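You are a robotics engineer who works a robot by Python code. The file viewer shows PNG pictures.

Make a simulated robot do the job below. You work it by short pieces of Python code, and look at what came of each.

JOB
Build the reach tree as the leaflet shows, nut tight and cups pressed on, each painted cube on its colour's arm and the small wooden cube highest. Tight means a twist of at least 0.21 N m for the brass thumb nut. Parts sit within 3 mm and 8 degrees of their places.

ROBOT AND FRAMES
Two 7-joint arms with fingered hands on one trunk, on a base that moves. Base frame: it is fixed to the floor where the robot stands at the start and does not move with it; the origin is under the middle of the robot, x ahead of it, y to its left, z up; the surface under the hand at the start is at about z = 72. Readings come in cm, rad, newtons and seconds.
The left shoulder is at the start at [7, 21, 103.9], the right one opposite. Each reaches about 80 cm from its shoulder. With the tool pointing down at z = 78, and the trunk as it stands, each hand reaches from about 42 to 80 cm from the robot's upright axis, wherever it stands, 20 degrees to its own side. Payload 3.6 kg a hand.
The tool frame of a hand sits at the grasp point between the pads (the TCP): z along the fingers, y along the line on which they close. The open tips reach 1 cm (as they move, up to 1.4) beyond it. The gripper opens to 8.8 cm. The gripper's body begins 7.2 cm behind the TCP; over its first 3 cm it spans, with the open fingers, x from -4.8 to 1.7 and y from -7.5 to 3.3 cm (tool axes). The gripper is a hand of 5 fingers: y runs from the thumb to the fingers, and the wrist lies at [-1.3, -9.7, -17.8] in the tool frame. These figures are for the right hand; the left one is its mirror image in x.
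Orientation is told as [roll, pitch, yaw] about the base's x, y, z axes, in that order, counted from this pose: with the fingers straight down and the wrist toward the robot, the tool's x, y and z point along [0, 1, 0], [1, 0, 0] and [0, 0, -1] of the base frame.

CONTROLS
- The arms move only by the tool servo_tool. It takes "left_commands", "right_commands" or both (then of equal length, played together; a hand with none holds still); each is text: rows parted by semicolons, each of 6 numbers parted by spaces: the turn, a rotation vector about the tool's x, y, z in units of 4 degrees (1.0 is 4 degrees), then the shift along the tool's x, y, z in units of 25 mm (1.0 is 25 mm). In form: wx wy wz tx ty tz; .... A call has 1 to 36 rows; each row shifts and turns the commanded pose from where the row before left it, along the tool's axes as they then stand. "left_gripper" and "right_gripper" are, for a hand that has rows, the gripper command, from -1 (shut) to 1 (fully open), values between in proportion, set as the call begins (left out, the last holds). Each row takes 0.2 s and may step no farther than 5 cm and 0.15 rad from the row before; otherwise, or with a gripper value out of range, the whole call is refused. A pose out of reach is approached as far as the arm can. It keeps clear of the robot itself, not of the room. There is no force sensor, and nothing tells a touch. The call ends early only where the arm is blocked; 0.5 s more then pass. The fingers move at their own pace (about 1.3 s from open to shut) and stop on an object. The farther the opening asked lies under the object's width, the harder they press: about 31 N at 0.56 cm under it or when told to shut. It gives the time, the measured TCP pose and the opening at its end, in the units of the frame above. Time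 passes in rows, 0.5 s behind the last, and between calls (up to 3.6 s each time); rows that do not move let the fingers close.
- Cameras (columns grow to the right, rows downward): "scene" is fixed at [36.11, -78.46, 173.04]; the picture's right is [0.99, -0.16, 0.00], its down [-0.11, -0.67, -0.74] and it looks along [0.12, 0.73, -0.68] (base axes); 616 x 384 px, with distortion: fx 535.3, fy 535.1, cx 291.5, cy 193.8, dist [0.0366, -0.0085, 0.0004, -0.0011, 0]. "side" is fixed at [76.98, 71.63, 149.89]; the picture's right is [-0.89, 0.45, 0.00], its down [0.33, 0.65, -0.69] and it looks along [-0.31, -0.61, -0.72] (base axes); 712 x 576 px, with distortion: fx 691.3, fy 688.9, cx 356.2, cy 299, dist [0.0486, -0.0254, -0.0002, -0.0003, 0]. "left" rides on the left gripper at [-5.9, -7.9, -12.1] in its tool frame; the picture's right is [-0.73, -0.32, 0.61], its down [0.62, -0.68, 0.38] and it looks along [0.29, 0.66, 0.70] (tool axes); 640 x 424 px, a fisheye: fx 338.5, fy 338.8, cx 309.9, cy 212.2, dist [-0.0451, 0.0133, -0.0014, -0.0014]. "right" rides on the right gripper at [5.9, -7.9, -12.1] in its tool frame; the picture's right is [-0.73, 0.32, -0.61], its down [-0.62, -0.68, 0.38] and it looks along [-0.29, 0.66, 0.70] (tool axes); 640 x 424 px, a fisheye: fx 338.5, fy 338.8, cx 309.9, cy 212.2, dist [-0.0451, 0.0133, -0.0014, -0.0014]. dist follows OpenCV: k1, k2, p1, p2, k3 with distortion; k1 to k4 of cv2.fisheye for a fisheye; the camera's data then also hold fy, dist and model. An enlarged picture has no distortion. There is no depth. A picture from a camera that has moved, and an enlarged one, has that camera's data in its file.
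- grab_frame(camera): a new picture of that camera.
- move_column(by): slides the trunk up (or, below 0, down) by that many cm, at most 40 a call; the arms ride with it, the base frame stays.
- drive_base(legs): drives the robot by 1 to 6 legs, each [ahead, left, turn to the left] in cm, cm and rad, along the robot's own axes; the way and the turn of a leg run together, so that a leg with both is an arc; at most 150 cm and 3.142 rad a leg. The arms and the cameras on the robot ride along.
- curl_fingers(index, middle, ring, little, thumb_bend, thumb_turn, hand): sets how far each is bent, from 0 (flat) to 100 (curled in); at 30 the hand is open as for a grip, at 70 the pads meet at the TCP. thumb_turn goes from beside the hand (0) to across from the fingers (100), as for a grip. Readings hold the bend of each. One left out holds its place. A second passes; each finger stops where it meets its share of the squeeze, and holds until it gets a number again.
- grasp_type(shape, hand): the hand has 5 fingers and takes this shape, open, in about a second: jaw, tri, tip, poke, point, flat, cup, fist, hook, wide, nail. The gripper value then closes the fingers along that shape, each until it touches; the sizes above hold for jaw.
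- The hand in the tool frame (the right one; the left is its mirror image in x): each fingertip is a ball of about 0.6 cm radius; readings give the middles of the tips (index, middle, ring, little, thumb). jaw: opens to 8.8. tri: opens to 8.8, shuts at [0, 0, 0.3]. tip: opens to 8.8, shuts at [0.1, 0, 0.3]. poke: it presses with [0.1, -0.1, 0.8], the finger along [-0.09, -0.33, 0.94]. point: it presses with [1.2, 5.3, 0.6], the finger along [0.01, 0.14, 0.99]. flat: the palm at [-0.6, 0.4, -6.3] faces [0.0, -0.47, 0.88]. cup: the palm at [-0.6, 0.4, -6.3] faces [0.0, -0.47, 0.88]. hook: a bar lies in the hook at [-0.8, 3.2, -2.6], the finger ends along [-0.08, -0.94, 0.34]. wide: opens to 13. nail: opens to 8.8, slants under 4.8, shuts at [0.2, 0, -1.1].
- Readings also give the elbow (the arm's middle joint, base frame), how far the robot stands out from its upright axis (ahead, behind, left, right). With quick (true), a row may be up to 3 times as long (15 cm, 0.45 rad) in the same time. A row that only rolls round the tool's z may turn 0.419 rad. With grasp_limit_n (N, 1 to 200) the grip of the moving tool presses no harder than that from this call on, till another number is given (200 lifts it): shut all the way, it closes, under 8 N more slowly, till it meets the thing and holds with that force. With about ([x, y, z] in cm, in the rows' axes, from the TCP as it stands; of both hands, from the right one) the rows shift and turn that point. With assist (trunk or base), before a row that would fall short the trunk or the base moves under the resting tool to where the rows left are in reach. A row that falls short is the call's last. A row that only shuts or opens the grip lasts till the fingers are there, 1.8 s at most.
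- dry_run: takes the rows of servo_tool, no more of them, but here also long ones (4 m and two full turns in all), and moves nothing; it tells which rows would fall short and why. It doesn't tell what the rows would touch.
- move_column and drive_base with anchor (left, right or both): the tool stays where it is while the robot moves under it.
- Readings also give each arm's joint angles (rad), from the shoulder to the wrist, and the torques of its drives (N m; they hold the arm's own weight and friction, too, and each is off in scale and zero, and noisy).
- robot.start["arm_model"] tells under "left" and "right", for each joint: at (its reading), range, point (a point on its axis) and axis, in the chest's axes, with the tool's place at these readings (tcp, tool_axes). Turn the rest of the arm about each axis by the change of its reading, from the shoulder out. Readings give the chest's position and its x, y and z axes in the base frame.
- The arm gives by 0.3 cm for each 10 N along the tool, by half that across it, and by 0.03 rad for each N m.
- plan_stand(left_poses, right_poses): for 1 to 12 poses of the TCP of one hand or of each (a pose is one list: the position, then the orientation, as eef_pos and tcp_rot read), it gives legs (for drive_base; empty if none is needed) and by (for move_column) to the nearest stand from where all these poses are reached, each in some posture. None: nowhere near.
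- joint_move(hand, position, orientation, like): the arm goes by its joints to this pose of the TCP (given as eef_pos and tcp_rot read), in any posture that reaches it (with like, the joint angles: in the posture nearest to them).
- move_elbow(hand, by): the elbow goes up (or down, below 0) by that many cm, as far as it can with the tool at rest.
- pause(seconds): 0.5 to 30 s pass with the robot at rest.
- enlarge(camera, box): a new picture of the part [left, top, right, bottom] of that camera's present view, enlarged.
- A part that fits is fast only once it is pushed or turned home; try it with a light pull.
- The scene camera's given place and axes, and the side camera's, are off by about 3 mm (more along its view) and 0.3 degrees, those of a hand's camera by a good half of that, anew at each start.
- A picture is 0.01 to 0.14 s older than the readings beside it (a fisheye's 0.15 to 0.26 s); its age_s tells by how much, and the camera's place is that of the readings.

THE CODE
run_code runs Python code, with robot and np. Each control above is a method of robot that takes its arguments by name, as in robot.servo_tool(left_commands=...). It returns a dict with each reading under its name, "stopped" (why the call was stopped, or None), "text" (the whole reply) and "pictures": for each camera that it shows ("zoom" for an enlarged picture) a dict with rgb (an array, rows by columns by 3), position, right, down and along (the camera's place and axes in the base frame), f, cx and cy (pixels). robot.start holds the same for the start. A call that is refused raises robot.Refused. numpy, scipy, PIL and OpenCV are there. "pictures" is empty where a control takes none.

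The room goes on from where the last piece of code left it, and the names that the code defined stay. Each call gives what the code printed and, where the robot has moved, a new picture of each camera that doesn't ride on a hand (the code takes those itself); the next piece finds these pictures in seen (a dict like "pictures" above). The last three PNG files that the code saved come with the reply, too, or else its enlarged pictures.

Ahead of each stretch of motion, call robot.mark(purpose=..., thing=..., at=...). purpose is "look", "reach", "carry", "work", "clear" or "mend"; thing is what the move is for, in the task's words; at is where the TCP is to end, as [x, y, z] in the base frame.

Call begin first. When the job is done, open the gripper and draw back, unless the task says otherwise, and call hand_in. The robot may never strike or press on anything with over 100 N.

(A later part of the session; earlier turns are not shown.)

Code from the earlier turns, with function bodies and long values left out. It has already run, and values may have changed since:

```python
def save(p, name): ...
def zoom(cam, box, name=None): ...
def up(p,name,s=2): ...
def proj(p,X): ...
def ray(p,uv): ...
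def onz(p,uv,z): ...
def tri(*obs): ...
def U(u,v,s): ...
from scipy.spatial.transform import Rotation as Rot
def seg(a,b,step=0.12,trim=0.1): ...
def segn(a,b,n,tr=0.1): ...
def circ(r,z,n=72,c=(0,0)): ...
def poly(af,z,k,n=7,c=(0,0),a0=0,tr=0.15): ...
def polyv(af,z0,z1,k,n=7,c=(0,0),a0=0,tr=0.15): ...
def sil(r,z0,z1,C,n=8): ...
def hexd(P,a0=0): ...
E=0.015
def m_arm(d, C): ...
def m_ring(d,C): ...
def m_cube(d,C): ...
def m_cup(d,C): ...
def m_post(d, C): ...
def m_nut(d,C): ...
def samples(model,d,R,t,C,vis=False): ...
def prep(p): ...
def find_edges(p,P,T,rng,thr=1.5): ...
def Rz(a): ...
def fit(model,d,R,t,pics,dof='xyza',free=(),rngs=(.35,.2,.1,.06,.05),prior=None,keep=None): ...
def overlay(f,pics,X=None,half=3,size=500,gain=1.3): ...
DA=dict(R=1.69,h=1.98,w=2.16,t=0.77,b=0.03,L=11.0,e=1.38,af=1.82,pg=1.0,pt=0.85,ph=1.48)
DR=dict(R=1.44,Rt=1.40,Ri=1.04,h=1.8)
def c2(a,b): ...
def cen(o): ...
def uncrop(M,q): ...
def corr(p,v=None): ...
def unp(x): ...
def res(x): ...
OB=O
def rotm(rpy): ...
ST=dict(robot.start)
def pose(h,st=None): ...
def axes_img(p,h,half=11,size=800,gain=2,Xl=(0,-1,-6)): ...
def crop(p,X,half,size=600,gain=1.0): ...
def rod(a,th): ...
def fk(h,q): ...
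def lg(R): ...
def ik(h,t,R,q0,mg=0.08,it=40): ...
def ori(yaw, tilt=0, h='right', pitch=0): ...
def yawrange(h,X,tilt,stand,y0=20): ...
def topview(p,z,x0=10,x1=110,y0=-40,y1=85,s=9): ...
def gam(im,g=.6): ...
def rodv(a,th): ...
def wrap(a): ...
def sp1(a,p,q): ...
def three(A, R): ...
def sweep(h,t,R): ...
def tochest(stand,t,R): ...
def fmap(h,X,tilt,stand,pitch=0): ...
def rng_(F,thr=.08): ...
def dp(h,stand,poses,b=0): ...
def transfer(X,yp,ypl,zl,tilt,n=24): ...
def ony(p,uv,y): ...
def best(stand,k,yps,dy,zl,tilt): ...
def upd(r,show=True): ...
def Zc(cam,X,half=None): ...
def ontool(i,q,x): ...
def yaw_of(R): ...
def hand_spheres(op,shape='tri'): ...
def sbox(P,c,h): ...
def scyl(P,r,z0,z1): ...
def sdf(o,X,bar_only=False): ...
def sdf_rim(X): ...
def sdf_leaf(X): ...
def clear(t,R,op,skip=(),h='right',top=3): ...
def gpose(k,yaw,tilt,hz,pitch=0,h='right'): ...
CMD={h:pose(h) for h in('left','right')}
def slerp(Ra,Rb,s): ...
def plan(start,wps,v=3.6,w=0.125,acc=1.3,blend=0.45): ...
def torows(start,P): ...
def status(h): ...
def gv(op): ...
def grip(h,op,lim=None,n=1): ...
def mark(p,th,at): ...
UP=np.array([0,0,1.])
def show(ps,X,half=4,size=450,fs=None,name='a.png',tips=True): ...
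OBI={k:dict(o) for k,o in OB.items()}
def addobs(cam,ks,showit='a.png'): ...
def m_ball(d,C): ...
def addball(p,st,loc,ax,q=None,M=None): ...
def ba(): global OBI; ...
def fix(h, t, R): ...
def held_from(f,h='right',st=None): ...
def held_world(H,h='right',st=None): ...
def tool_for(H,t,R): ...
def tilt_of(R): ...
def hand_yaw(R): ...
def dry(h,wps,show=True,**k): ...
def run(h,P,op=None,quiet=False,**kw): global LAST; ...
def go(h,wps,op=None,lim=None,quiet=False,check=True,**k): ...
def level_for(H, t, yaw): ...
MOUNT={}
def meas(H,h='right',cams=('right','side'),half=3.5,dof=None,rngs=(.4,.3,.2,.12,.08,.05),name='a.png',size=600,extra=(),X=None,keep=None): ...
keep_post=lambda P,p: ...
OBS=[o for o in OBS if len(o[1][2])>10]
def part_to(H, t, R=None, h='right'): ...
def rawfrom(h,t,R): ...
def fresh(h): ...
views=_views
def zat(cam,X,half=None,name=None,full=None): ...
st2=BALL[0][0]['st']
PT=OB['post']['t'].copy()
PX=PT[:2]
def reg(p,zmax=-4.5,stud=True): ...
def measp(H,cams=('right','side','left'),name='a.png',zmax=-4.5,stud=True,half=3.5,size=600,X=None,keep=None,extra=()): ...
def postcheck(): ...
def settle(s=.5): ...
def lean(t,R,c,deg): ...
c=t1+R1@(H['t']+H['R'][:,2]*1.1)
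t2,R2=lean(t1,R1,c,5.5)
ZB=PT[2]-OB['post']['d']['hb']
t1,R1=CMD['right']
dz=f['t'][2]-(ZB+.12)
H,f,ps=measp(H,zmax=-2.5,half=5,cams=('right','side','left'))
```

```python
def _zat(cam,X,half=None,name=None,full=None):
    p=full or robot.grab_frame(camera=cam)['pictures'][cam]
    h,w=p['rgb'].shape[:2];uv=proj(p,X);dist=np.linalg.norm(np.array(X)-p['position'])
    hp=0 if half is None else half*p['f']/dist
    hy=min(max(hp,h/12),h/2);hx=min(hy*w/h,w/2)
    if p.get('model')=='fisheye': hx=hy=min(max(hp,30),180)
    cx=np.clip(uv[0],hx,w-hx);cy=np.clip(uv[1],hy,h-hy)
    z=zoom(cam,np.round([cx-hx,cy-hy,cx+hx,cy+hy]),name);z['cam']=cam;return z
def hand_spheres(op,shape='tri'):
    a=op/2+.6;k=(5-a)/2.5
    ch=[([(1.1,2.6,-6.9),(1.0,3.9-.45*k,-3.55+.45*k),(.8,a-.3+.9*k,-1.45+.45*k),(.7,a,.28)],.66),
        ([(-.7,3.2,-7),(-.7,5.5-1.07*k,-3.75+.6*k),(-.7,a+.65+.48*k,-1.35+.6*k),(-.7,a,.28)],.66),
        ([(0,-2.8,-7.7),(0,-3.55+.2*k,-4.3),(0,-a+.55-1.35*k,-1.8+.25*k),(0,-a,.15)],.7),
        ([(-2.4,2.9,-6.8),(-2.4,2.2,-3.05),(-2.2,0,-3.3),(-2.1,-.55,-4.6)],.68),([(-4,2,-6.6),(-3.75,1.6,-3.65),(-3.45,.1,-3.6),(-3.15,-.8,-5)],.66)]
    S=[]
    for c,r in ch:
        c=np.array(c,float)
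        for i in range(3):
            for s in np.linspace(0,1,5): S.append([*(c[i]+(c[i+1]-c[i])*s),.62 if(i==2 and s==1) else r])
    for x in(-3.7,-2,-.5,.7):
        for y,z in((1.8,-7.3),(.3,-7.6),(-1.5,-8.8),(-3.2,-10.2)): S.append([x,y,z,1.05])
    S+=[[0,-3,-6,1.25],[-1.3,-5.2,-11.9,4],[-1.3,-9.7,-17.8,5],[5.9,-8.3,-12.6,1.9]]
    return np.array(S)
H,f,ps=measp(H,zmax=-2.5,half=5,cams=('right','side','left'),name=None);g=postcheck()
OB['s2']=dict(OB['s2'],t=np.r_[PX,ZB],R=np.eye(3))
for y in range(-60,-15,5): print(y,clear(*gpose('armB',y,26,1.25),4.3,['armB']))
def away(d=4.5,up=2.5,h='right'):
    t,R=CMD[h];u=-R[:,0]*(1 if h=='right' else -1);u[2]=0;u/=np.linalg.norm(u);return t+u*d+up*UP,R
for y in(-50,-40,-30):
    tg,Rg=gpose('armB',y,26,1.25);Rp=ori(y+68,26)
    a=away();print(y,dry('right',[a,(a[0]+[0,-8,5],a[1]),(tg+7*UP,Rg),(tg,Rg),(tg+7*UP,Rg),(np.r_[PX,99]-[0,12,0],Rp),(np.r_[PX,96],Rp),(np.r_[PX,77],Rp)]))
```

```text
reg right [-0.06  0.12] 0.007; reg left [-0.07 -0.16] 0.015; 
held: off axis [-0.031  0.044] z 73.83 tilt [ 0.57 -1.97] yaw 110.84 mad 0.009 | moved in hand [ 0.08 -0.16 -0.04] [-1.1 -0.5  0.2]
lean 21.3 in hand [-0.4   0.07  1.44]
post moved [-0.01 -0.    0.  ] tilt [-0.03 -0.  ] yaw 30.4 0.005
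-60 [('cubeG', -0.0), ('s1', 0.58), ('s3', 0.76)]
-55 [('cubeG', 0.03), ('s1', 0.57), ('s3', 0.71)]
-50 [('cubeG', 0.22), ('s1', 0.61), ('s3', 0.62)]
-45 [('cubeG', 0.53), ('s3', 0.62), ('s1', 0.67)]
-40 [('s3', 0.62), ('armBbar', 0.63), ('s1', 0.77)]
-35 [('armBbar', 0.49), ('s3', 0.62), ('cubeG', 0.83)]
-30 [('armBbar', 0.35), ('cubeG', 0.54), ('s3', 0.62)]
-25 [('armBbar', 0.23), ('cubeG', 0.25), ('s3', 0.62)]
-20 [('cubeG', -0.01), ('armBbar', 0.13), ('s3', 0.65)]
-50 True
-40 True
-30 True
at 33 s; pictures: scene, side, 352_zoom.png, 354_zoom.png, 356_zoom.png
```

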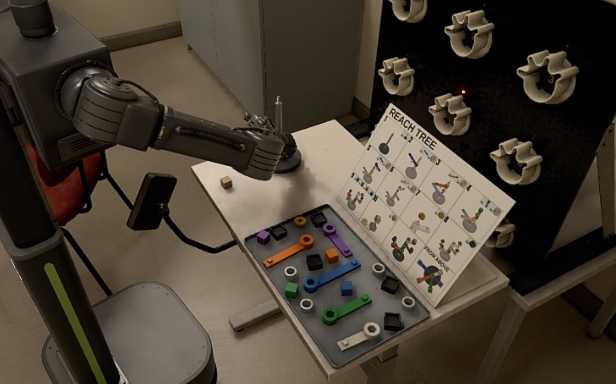

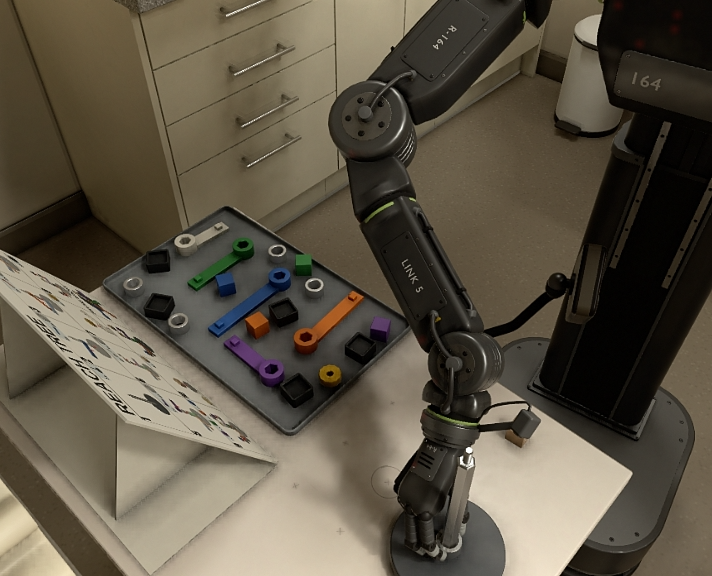

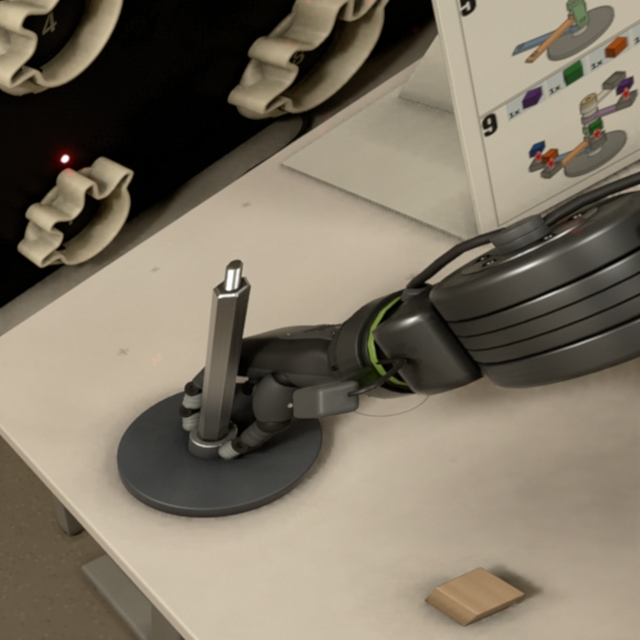

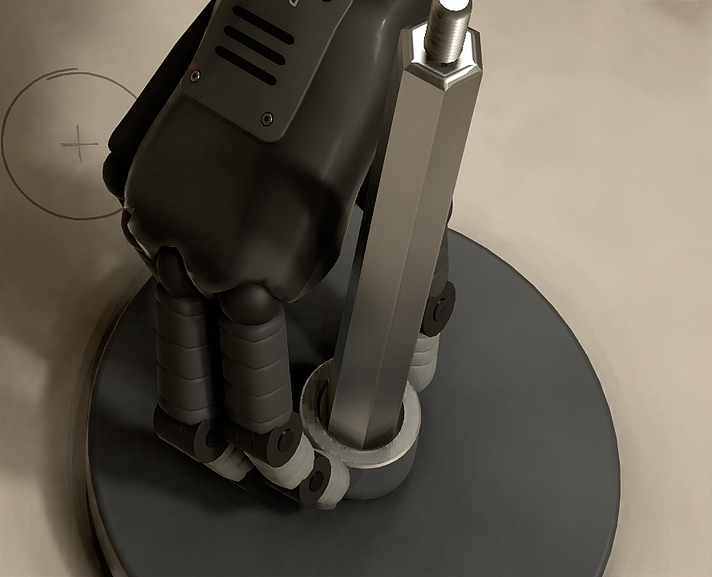

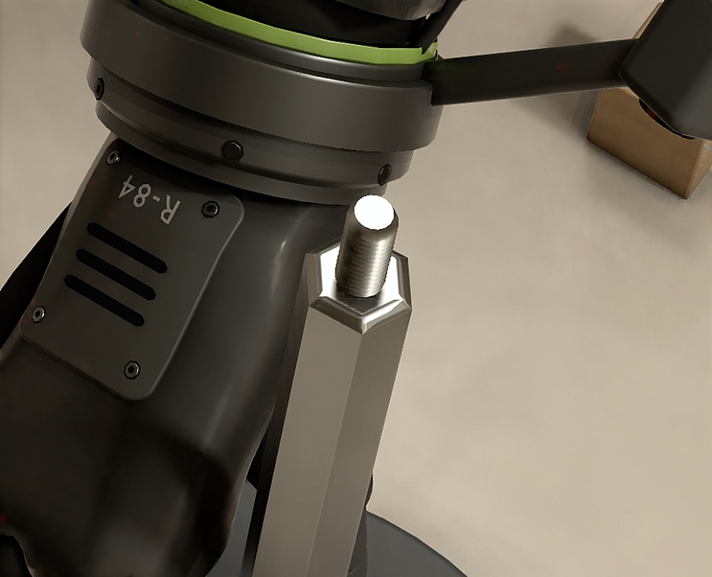

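```python
def release(op,dz=0,th='',h='right',n=2):
    t,R=CMD[h];mark('clear',th,pose(h)[0])
    if dz: run(h,[(t-dz*UP,R)],quiet=True)
    run(h,[CMD[h]]*n,op,quiet=True)
release(4.3,.15,'first spacer')
tg,Rg=gpose('armB',-40,26,1.25);tc,Rc=fix('right',tg,Rg);a=away()
mark('reach','blue arm',tg)
go('right',[(*a,1.5),(a[0]+[0,-8,4],a[1]),(tc+7*UP,Rc),(tc+2.5*UP,Rc,1.5)])
settle();status('right');print(pose('right')[0]-tg)
ps=views(OB['armB']['t']+[0,0,2],5,size=700,f=[OB['armB'],OB['s3'],OB['cubeG']],cams=('right','side'))
g=postcheck();p=Zc('side',np.r_[PX,75],3);f=fit(m_ring,DR,np.eye(3),np.r_[PX,ZB],[p],'xyz');print(f['t']);save(overlay(f,[p],None,3,500,1.3),'b.png')
```

```text
right t=40.2 [53.14 -2.27 76.61] err [-0.14 -0.26  0.04] [-0.12  0.03  0.41] open 4.29 q [0.614, 1.501, -1.676, 1.995, -0.148, -0.958, 2.937] chest z 119.93
right t=40.7 [53.08 -2.2  76.58] err [-0.2  -0.19  0.01] [-0.12  0.03  0.41] open 4.29 q [0.614, 1.499, -1.676, 1.997, -0.147, -0.962, 2.936] chest z 119.93
[0.20987989 0.04429172 2.71141006]
post moved [-0. -0.  0.] tilt [-0.02 -0.01] yaw 30.24 0.005
[52.63412353 46.45562695 73.81914173]
at 41 s; pictures: scene, side, a.png, b.png
```

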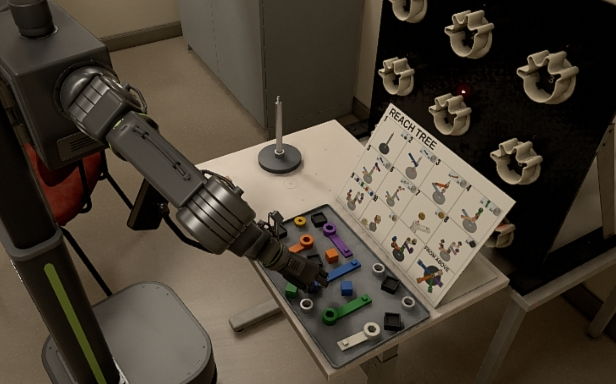

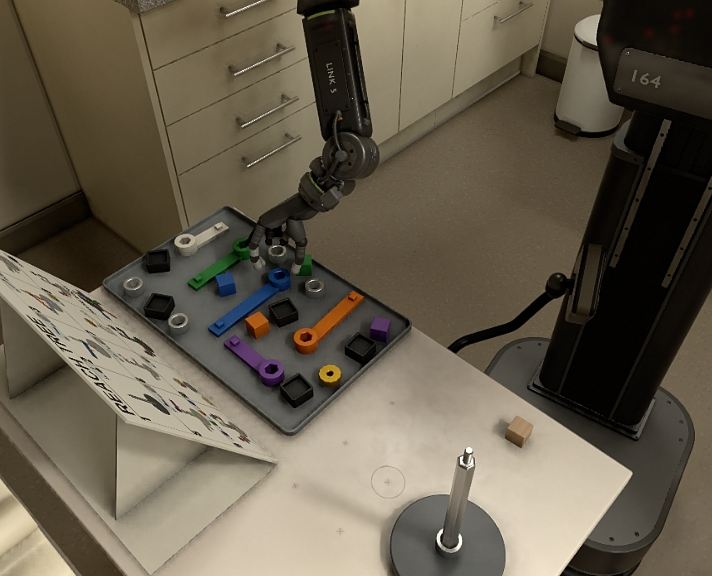

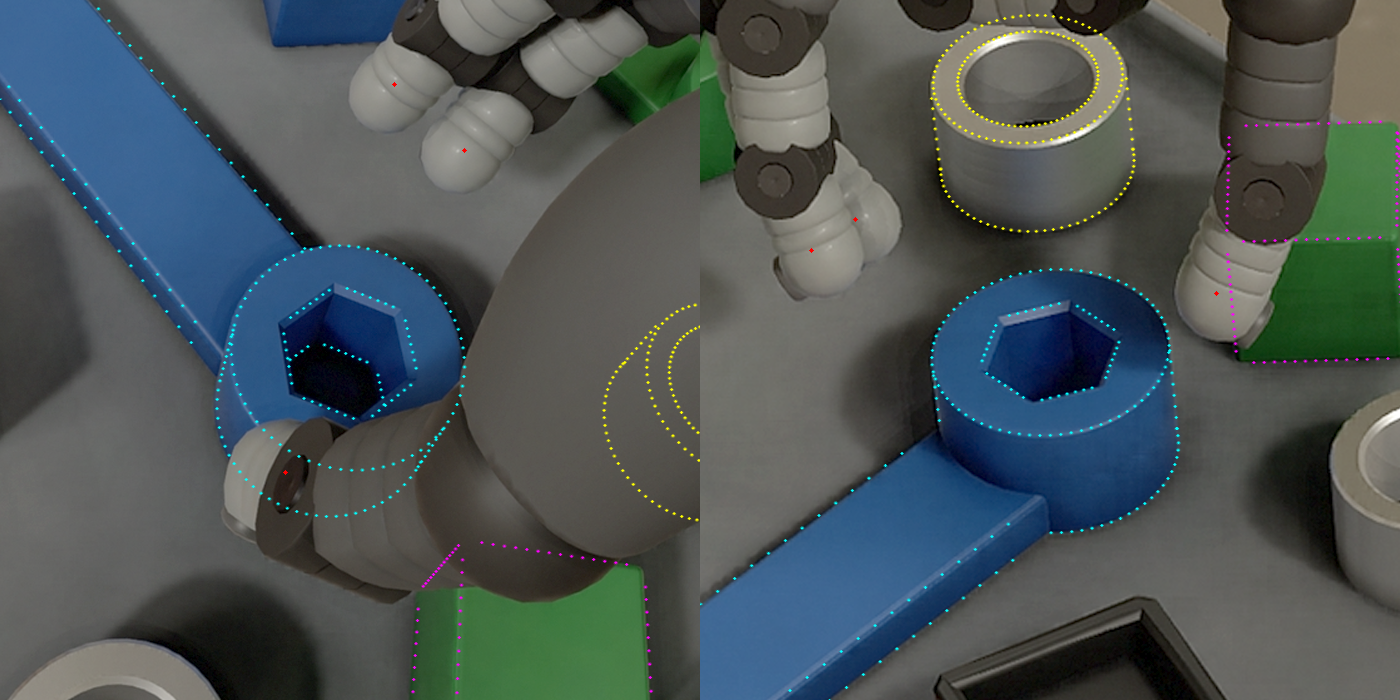

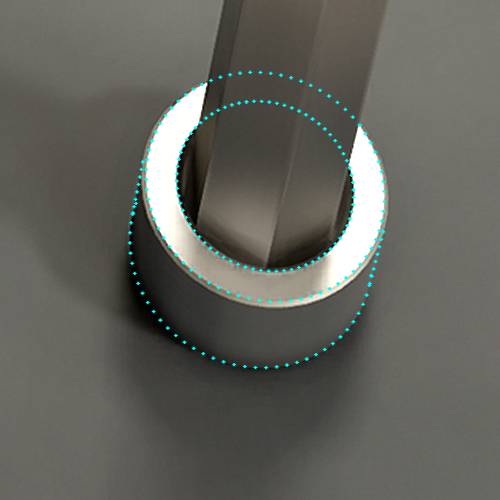

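```python
go('right',[(*fix('right',tg+[.03,-.03,0],Rg),1.0)])
print((pose('right')[0]-tg).round(2))
grip('right',0,lim=20)
o=OB['armB'];H=held_from(o)
H,f,ps=meas(H,name=None,half=6,X=o['t']+o['R']@[3,0,1])
OB['armB']=dict(o,t=np.zeros(3))
mark('carry','blue arm',np.r_[PX,77])
t1,R1=CMD['right'];go('right',[(t1+4*UP,R1,1.3)]);settle()
H,f,ps=meas(H,half=9,X=held_world(H)['t']+o['R']@[5,0,1],size=800);print(H['R'][:,2],H['t'])
```

```text
right t=42.1 [52.91 -2.24 73.85] err [-0.19 -0.15 -0.01] [-0.44  0.16  0.3 ] open 4.29 q [0.579, 1.426, -1.686, 1.915, -0.18, -0.969, 2.985] chest z 119.93
[ 0.04  0.   -0.02]
right t=43.3 [52.92 -2.23 73.85] err [-0.18 -0.14 -0.01] [-0.44  0.16  0.3 ] open 2.69 q [0.579, 1.426, -1.686, 1.915, -0.178, -0.969, 2.983] chest z 119.93
  tips [[0.81, 1.95, 0.28], [-0.8, 2.0, 0.28], [-2.1, -0.59, -4.82], [-2.97, -0.63, -5.45], [0.01, -1.98, 0.18]] [58.0, 58.0, 97.0, 98.0, 57.0, 100.0]
held [52.977 -2.112 72.346] tilt [ 0.33 -1.23] yaw 22.36 mad 0.011 | moved in hand [ 0.04  0.06 -0.07] [1.2 0.3 0.1] | hand cam alone [ 0.08 -0.06 -0.12] [-0.42  0.48]
right t=44.6 [52.81 -2.42 77.92] err [-0.29 -0.33  0.06] [-0.53  0.23  0.19] open 2.37 q [0.609, 1.534, -1.646, 2.046, -0.11, -0.981, 2.899] chest z 119.93
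held [52.968 -2.378 76.285] tilt [0.75 0.15] yaw 22.41 mad 0.019 | moved in hand [ 0.1  -0.1  -0.13] [-1.4  0.4  0.1] | hand cam alone [ 0.22 -0.07 -0.27] [-1.67 -0.57]
[ 0.44250939  0.01032978 -0.89670437] [-0.6010529   0.10334526  1.52564999]
at 45 s; pictures: scene, side, a.png
```

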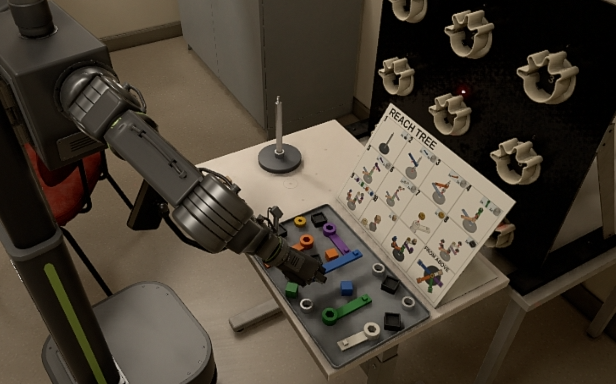

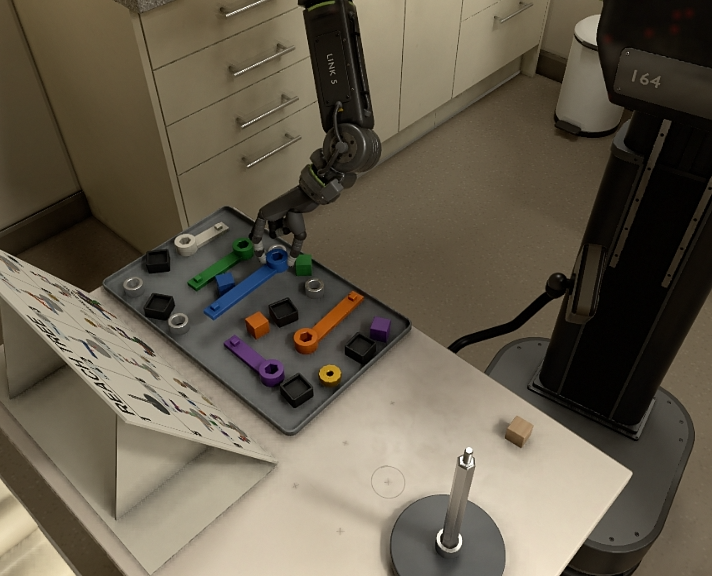

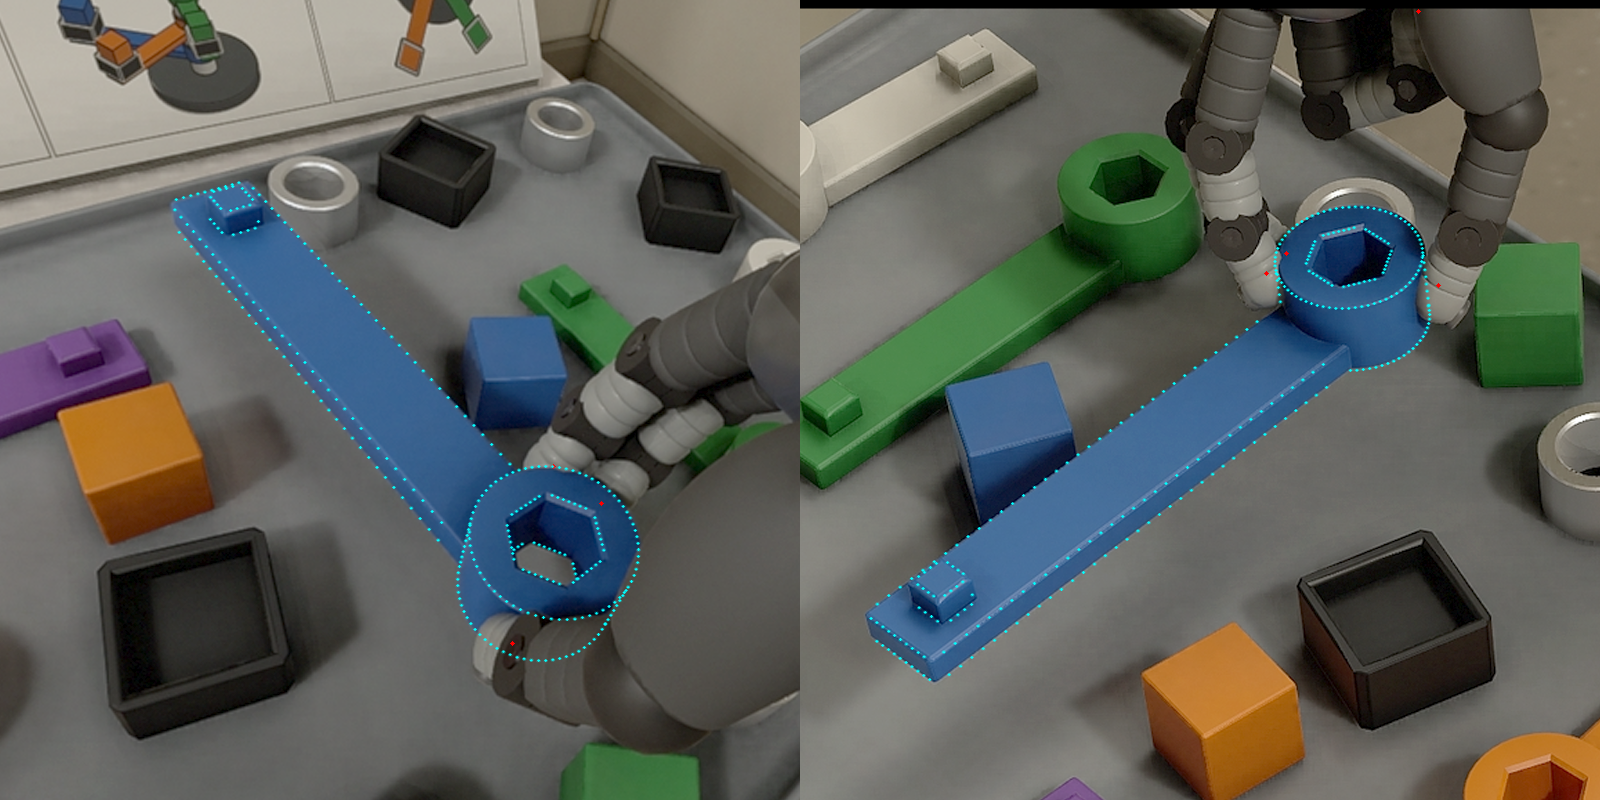

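```python
A0=30.4
def carry_wps(H,t,R,via=(0,-12,3)):
    tp,Rp=part_to(H,t,R);t1,R1=CMD['right'];return [(t1+4*UP,R1),(tp+via,Rp),(tp+[0,0,via[2]-.5],Rp),(tp,Rp,1.3)]
go('right',carry_wps(H,PT+[0,0,.6],Rz(A0+60)));settle()
def measarm(H,**k):
    W=held_world(H);return measp(H,X=W['t']+W['R']@[W['d']['L']*.35,0,.5],half=W['d']['L']*.45+3,size=600,**k)
H,f,ps=measarm(H)
show(ps,PT+[0,0,.5],3.5,600,[f,OB['post']],'b.png')
```

```text
right t=49.9 [52.69 46.54 96.54] err [-0.24 -0.08 -0.04] [-0.41 -0.19 -0.2 ] open 2.33 q [1.216, 0.625, -1.365, 1.756, 0.778, -0.991, 1.429] chest z 120.12
reg right [-0.02 -0.09] 0.015; reg left [ 0.02 -0.05] 0.013; 
held: off axis [-0.055  0.301] z 95.06 tilt [ 0.72 -0.49] yaw 89.18 mad 0.019 | moved in hand [-0.11  0.08  0.15] [ 0.5  1.1 -0.7]
lean 25.4 in hand [-0.42  0.05  1.44]
at 50 s; pictures: scene, side, a.png, b.png
```

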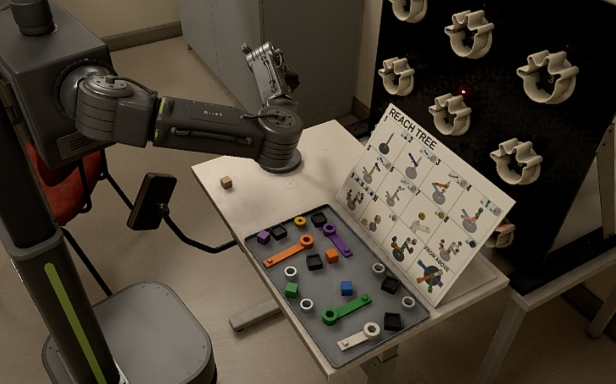

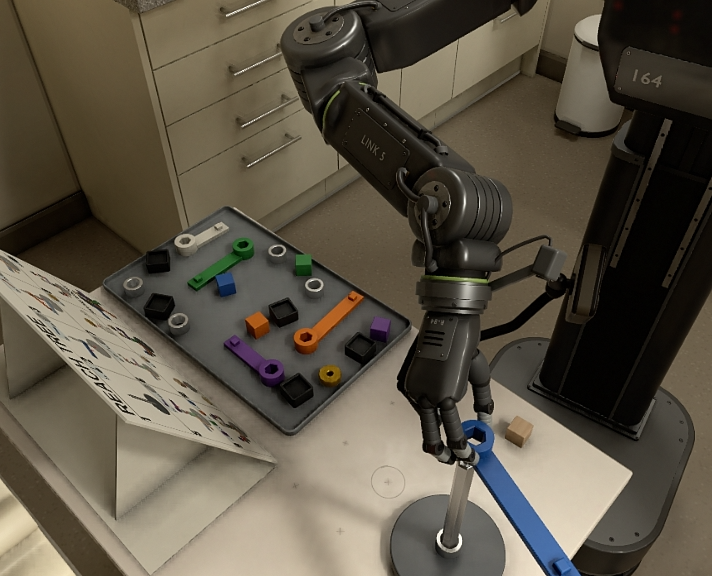

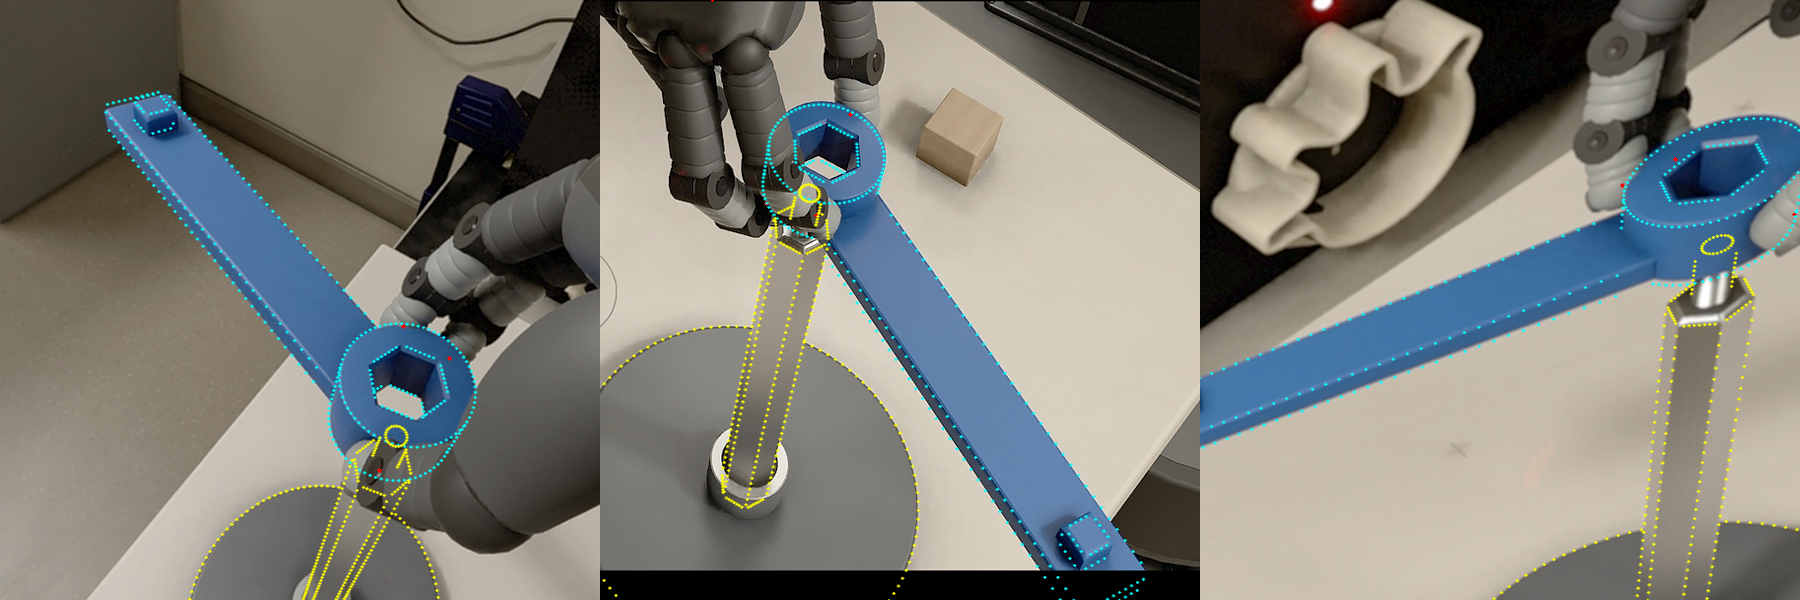

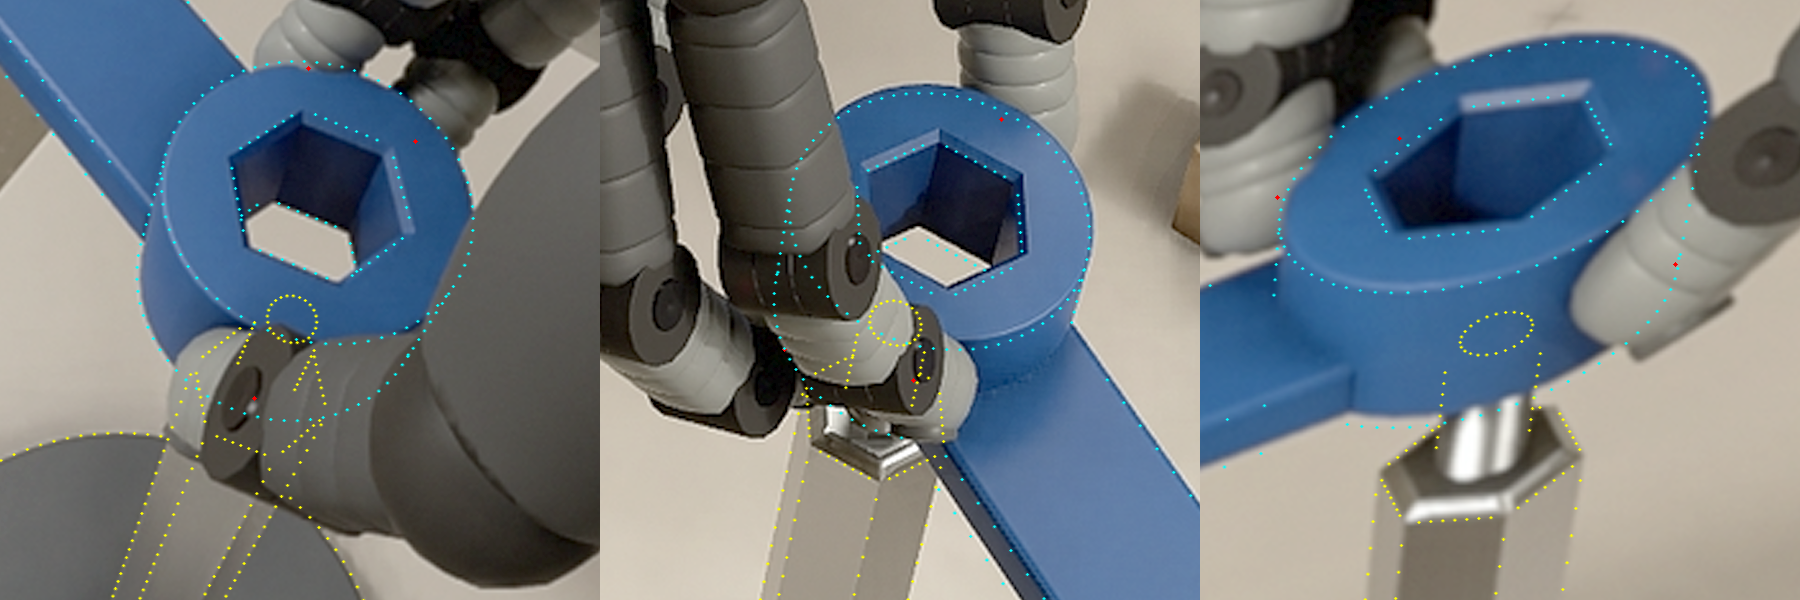

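```python
def m_arm2(d,C):
    R,h,w,t,L,e=d['R'],d['h'],d['w']/2,d['t'],d['L'],d['L']+d['e'];b=d['b']
    ed=[circ(R,h),circ(R,b)]+sil(R+.01,0,h,C)+poly(d['af'],h+.02,6)+poly(d['ai'],.08,6)
    for s in(1,-1):
        for z in(b,t): ed.append(segn([R,s*w,z],[e,s*w,z],36,0.03))
    for z in(b,t): ed.append(segn([e,-w,z],[e,w,z],10))
    ed+=poly(d['pg'],t,4,4,(L,0),tr=.2)
    def ins(P):
        x,y,z=P[...,0],P[...,1],P[...,2];r=np.hypot(x,y)
        return ((r<R-E)&(z>b+E)&(z<h-E)&(hexd(P)>d['ai']/2+E+np.maximum(0,z-1.88)))|((x>1.2)&(x<e-E)&(abs(y)<w-E)&(z>b+E)&(z<t-E))|((abs(x-L)<.48)&(abs(y)<.48)&(z>t-.1)&(z<1.45))
    return ed,ins
m_arm.__code__=m_arm2.__code__
DA.update(ai=1.67,h=1.985,b=.015)
for D_ in [OB,OBI]:
    for k,o in D_.items():
        if k.startswith('arm'): o['d']=dict(DA,L=o['d']['L'])
OBS=[o for o in OBS if not o[0].startswith('arm')]
H['d']=dict(DA,L=12.5)
def handmask(p,h='right',op=None,grow=.12):
    t,R=pose(h);S=hand_spheres(max(ST[h+'_opening'],2.6) if op is None else op)[:-2].copy()
    if h=='left': S[:,0]*=-1
    return S[:,:3]@R.T+t,S[:,3]+grow
def not_hidden(X,C,sph):
    d=C-X;L=np.linalg.norm(d,axis=1);d/=L[:,None];c,r=sph;v=c[None]-X[:,None];s=(v*d[:,None]).sum(2)
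    return ~(((np.linalg.norm(v-s[...,None]*d[:,None],axis=2)<r)&(s>0)&(s<L[:,None]-3)).any(1))
def measp(H,cams=('right','side','left'),name='a.png',zmax=-4.5,stud=True,half=3.5,size=600,dof=None,free=(),op=None,wide=True):
    W=held_world(H);X=W['t']+[0,0,.7];isarm=W['model'] is m_arm;o=OB['post'];ps=[];near=[]
    op=op or (3.2 if isarm else 2.7);sph=handmask(None,op=op)
    for p in views(X,half,cams,name=None):
        c=p['cam'];grp=[p]
        if isarm and wide: grp.append(Zc(c,W['t']+W['R']@[W['d']['L']*.6,0,.5],W['d']['L']*.4+2.5))
        if c in MOUNT:
            pw=Zc(c,o['t']-[0,0,12],13)
            def kp(P,q):
                Xw=P@o['R'].T+o['t'];ok=not_hidden(Xw,q['position'],sph);v=q['position']-Xw;v/=np.linalg.norm(v,axis=1,keepdims=True)
                Q=Xw[:,None]+v[:,None]*np.arange(.1,25,.25)[None,:,None]
                for k,b in [('h',W)]+[(k,b) for k,b in OB.items() if k in BUILT]:
                    hid=(sdf(b,Q)<.08).any(1)
                    if k=='h': hid&=~((P[:,2]>-.01)&(W['t'][2]<o['t'][2]-1.2))
                    ok&=~hid
                return ok
            g=fit(o['model'],o['d'],o['R'],o['t'],[p,pw],'xy',rngs=(.3,.2,.1,.06,.05),keep=kp);d=g['t']-o['t']
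            print('reg',c,d[:2].round(2),round(g['mad'],3),g['n'],end='; ');grp=[dict(q,position=q['position']-d) for q in grp]
        near.append(grp[0]);ps+=grp
    dof=dof or('xyzrp' if W['model'] in(m_ring,m_nut) else 'xyzrpa')
    def kh(P,q):
        Xw=P@W['R'].T+W['t'];v=q['position']-Xw;v/=np.linalg.norm(v,axis=1,keepdims=True)
        return not_hidden(Xw,q['position'],sph)&~(sdf(o,Xw[:,None]+v[:,None]*np.arange(.3,20,.25)[None,:,None])<0).any(1)
    f=min([fit(W['model'],W['d'],W['R'],W['t']+dz*UP,ps,dof,rngs=(.4,.3,.2,.12,.08,.05,.04),keep=kh,free=free) for dz in(-.12,.12)],key=lambda f:f['mad'])
    print('\nheld: off axis',(f['t'][:2]-o['t'][:2]).round(3),'z',f['t'][2].round(2),'tilt',tilt_of(f['R']),'yaw',round(f['yaw'],2),'mad',round(f['mad'],3),'| moved in hand',(f['t']-W['t']).round(2),np.degrees(lg(f['R']@W['R'].T)).round(1))
    H2=held_from(f);print('lean %.1f'%np.degrees(np.arcsin(H2['R'][0,2])),'in hand',H2['t'].round(2))
    if name: show(near,X,half,size,[f,o],name)
    return H2,f,ps
BUILT=['s2']
H,f,ps=measp(H,free=('R','h','w','t','e','af','ai','b'));print({k:round(float(v),3) for k,v in f['d'].items()})
```

```text
reg right [-0.02 -0.1 ] 0.014 [61, 214]; reg left [ 0.03 -0.06] 0.013 [103, 283]; 
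held: off axis [-0.092  0.244] z 95.19 tilt [-0.12  0.05] yaw 88.93 mad 0.008 | moved in hand [-0.04 -0.06  0.13] [-0.5 -0.8 -0.3]
lean 26.2 in hand [-0.4  -0.01  1.31]
{'R': 1.686, 'h': 1.93, 'w': 2.148, 't': 0.725, 'b': 0.044, 'L': 12.5, 'e': 1.441, 'af': 1.706, 'pg': 1.0, 'pt': 0.85, 'ph': 1.48, 'ai': 1.642}
at 50 s; pictures: a.png
```

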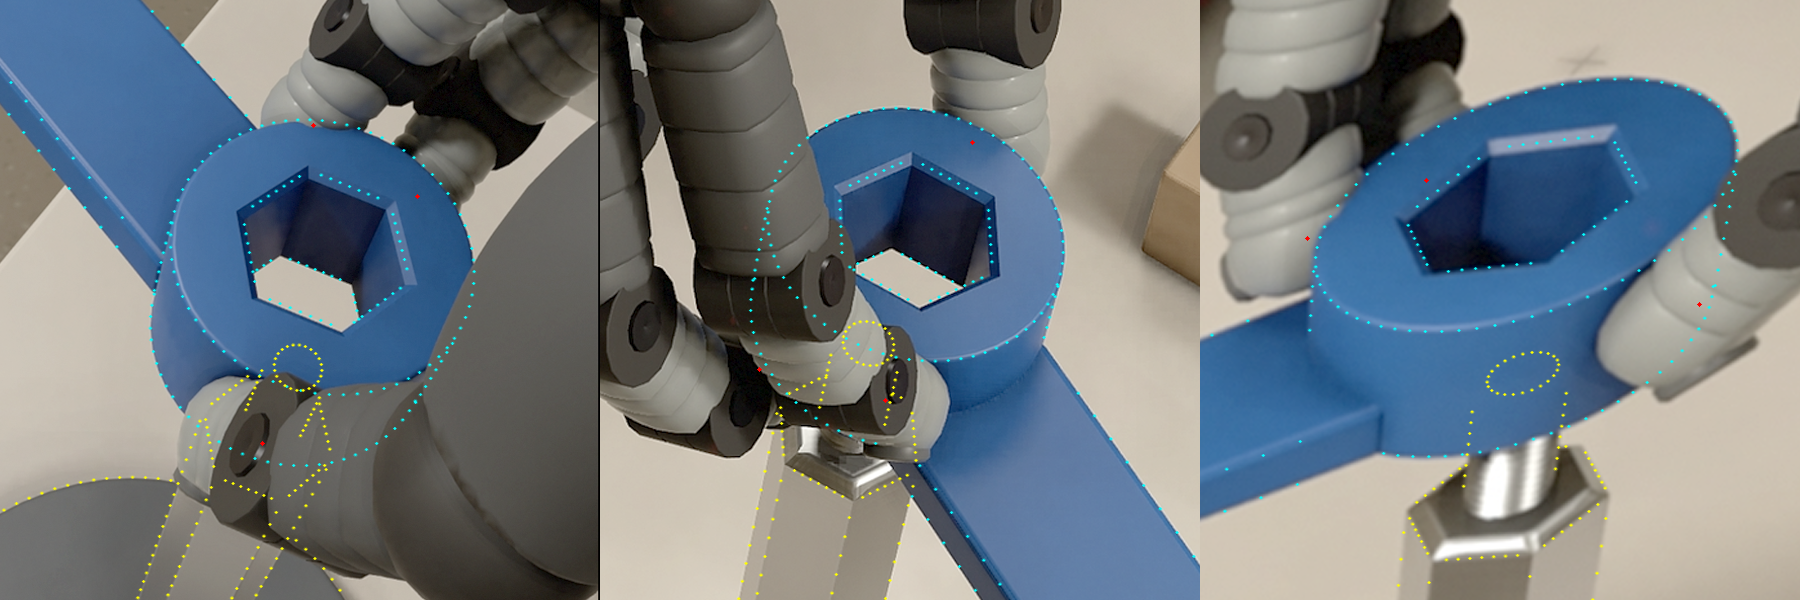

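```python
def m_arm2(d,C):
    R,h,w,t,L,e=d['R'],d['h'],d['w']/2,d['t'],d['L'],d['L']+d['e'];b=d['b']
    ed=[circ(R,h),circ(R,b)]+sil(R+.012,0,h,C)+poly(d['af'],2.0,6,5)+poly(d['ai'],1.9,6,5)+poly(d['ai'],.1,6)
    for s in(1,-1):
        for z in(b,t): ed.append(segn([R,s*w,z],[e,s*w,z],36,0.03))
    for z in(b,t): ed.append(segn([e,-w,z],[e,w,z],10))
    ed+=poly(d['pg'],.8,4,4,(L,0),tr=.2)
    def ins(P):
        x,y,z=P[...,0],P[...,1],P[...,2];r=np.hypot(x,y)
        return ((r<R-E)&(z>b+E)&(z<1.99)&((z<h-E)|(r<1.5))&(hexd(P)>d['ai']/2+.005+np.maximum(0,z-1.9)))|((x>1.2)&(x<e-E)&(abs(y)<w-E)&(z>b+E)&(z<t-E))|((abs(x-L)<.48)&(abs(y)<.48)&(z>t-.1)&(z<1.45))
    return ed,ins
m_arm.__code__=m_arm2.__code__
DA.update(R=1.686,h=1.965,w=2.16,t=.76,b=.035,e=1.41,af=1.84,ai=1.645)
for D_ in [OB,OBI]:
    for k,o in D_.items():
        if k.startswith('arm'): o['d']=dict(DA,L=o['d']['L'])
H['d']=dict(DA,L=12.5)
H,f,ps=measp(H,name=None)
Ra=Rz(A0+60)
go('right',[(*part_to(H,np.r_[PX,94.6],Ra),.6),(*part_to(H,np.r_[PX,92.85],Ra),.7)]);settle()
H,f,ps=measp(H)
```

```text
reg right [-0.02 -0.1 ] 0.014 [64, 215]; reg left [ 0.03 -0.06] 0.012 [102, 282]; 
held: off axis [-0.089  0.249] z 95.17 tilt [-0.18  0.12] yaw 88.96 mad 0.009 | moved in hand [ 0.    0.01 -0.02] [-0.1 -0.1  0. ]
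lean 26.3 in hand [-0.4  -0.    1.33]
right t=51.8 [52.7  46.16 94.2 ] err [-0.33 -0.21 -0.06] [-0.21 -0.01  0.09] open 2.33 q [1.169, 0.634, -1.375, 1.73, 0.763, -0.922, 1.395] chest z 120.12
reg right [-0.03  0.1 ] 0.011 [86, 214]; reg left [ 0.02 -0.06] 0.012 [138, 266]; 
held: off axis [ 0.031 -0.075] z 92.64 tilt [-0.41 -0.67] yaw 91.28 mad 0.011 | moved in hand [ 0.08 -0.18 -0.13] [ 0.5 -0.6  0.6]
lean 26.2 in hand [-0.63 -0.03  1.36]
at 52 s; pictures: scene, side, a.png
```

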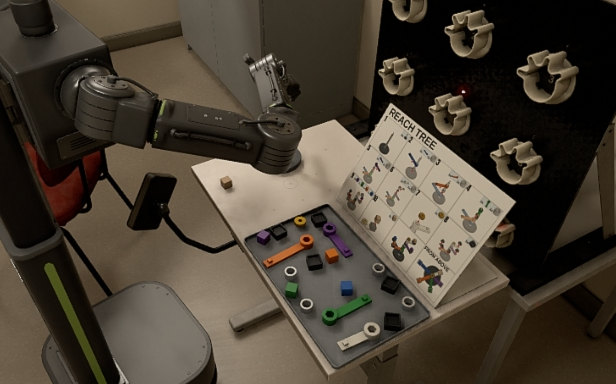

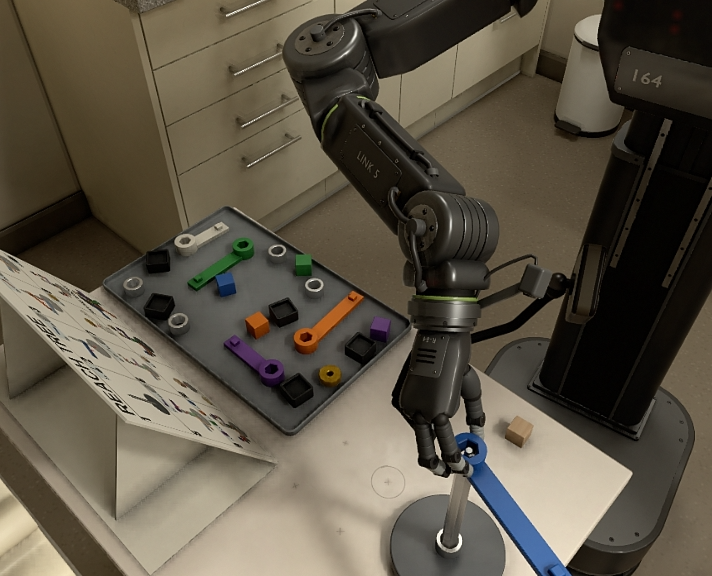

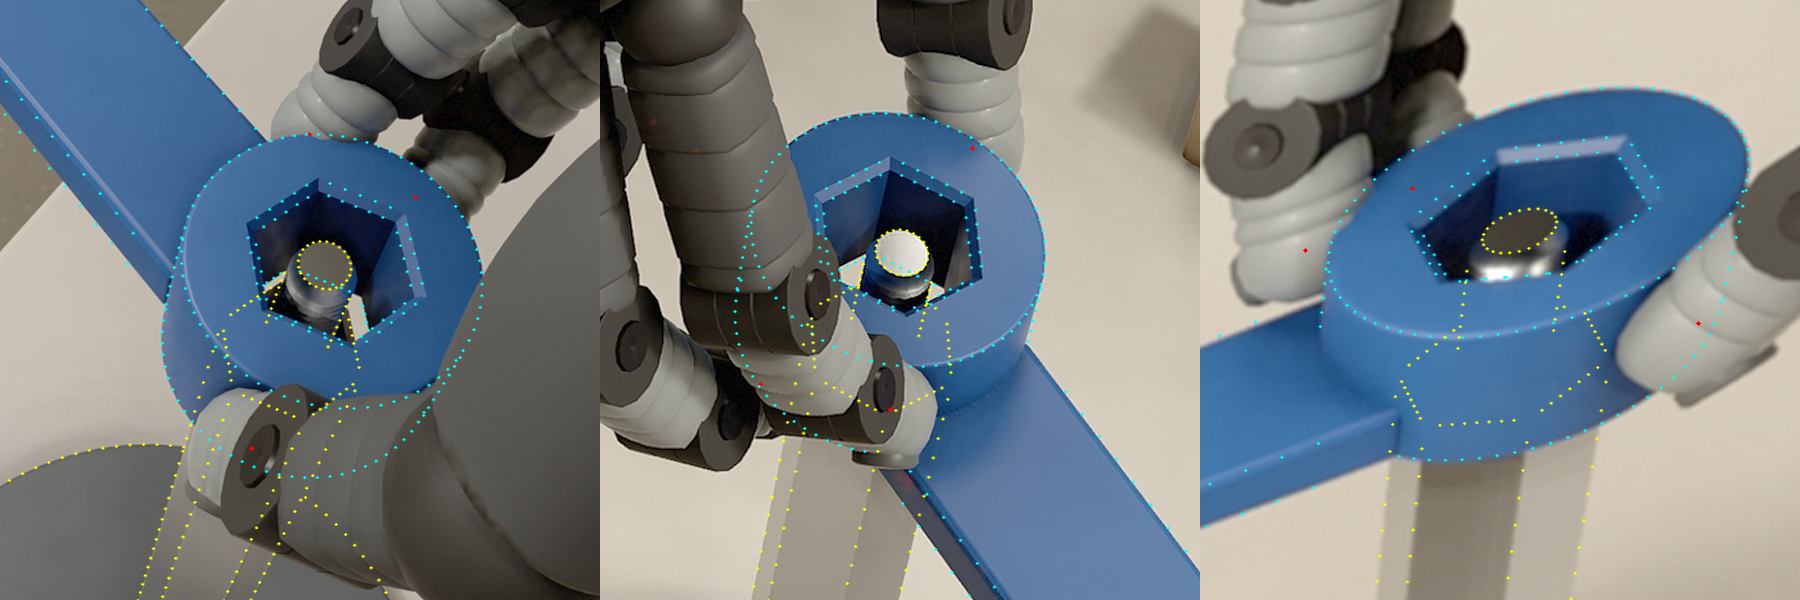

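```python
t1,R1=part_to(H,np.r_[PX,92.45],Ra)
mark('work','blue arm onto the post',np.r_[PX,77])
go('right',[(t1,R1,.25),(t1-1*UP,R1,.35),(t1-3.2*UP,R1,.7)],lim=10);settle()
H,f,ps=measp(H);g=postcheck()
```

```text
right t=54.7 [52.86 46.4  90.71] err [-0.15 -0.06 -0.16] [-0.13  0.04  0.11] open 2.59 q [1.11, 0.604, -1.386, 1.669, 0.709, -0.883, 1.405] chest z 120.12
reg right [-0.01 -0.02] 0.016 [138, 235]; reg left [ 0.03 -0.07] 0.012 [223, 288]; 
held: off axis [0.011 0.009] z 89.23 tilt [ 0.48 -0.44] yaw 90.45 mad 0.008 | moved in hand [-0.12  0.07  0.02] [0.4 0.4 0. ]
lean 25.7 in hand [-0.52 -0.1   1.39]
post moved [-0. -0.  0.] tilt [-0.   -0.02] yaw 30.23 0.005
at 55 s; pictures: scene, side, a.png
```

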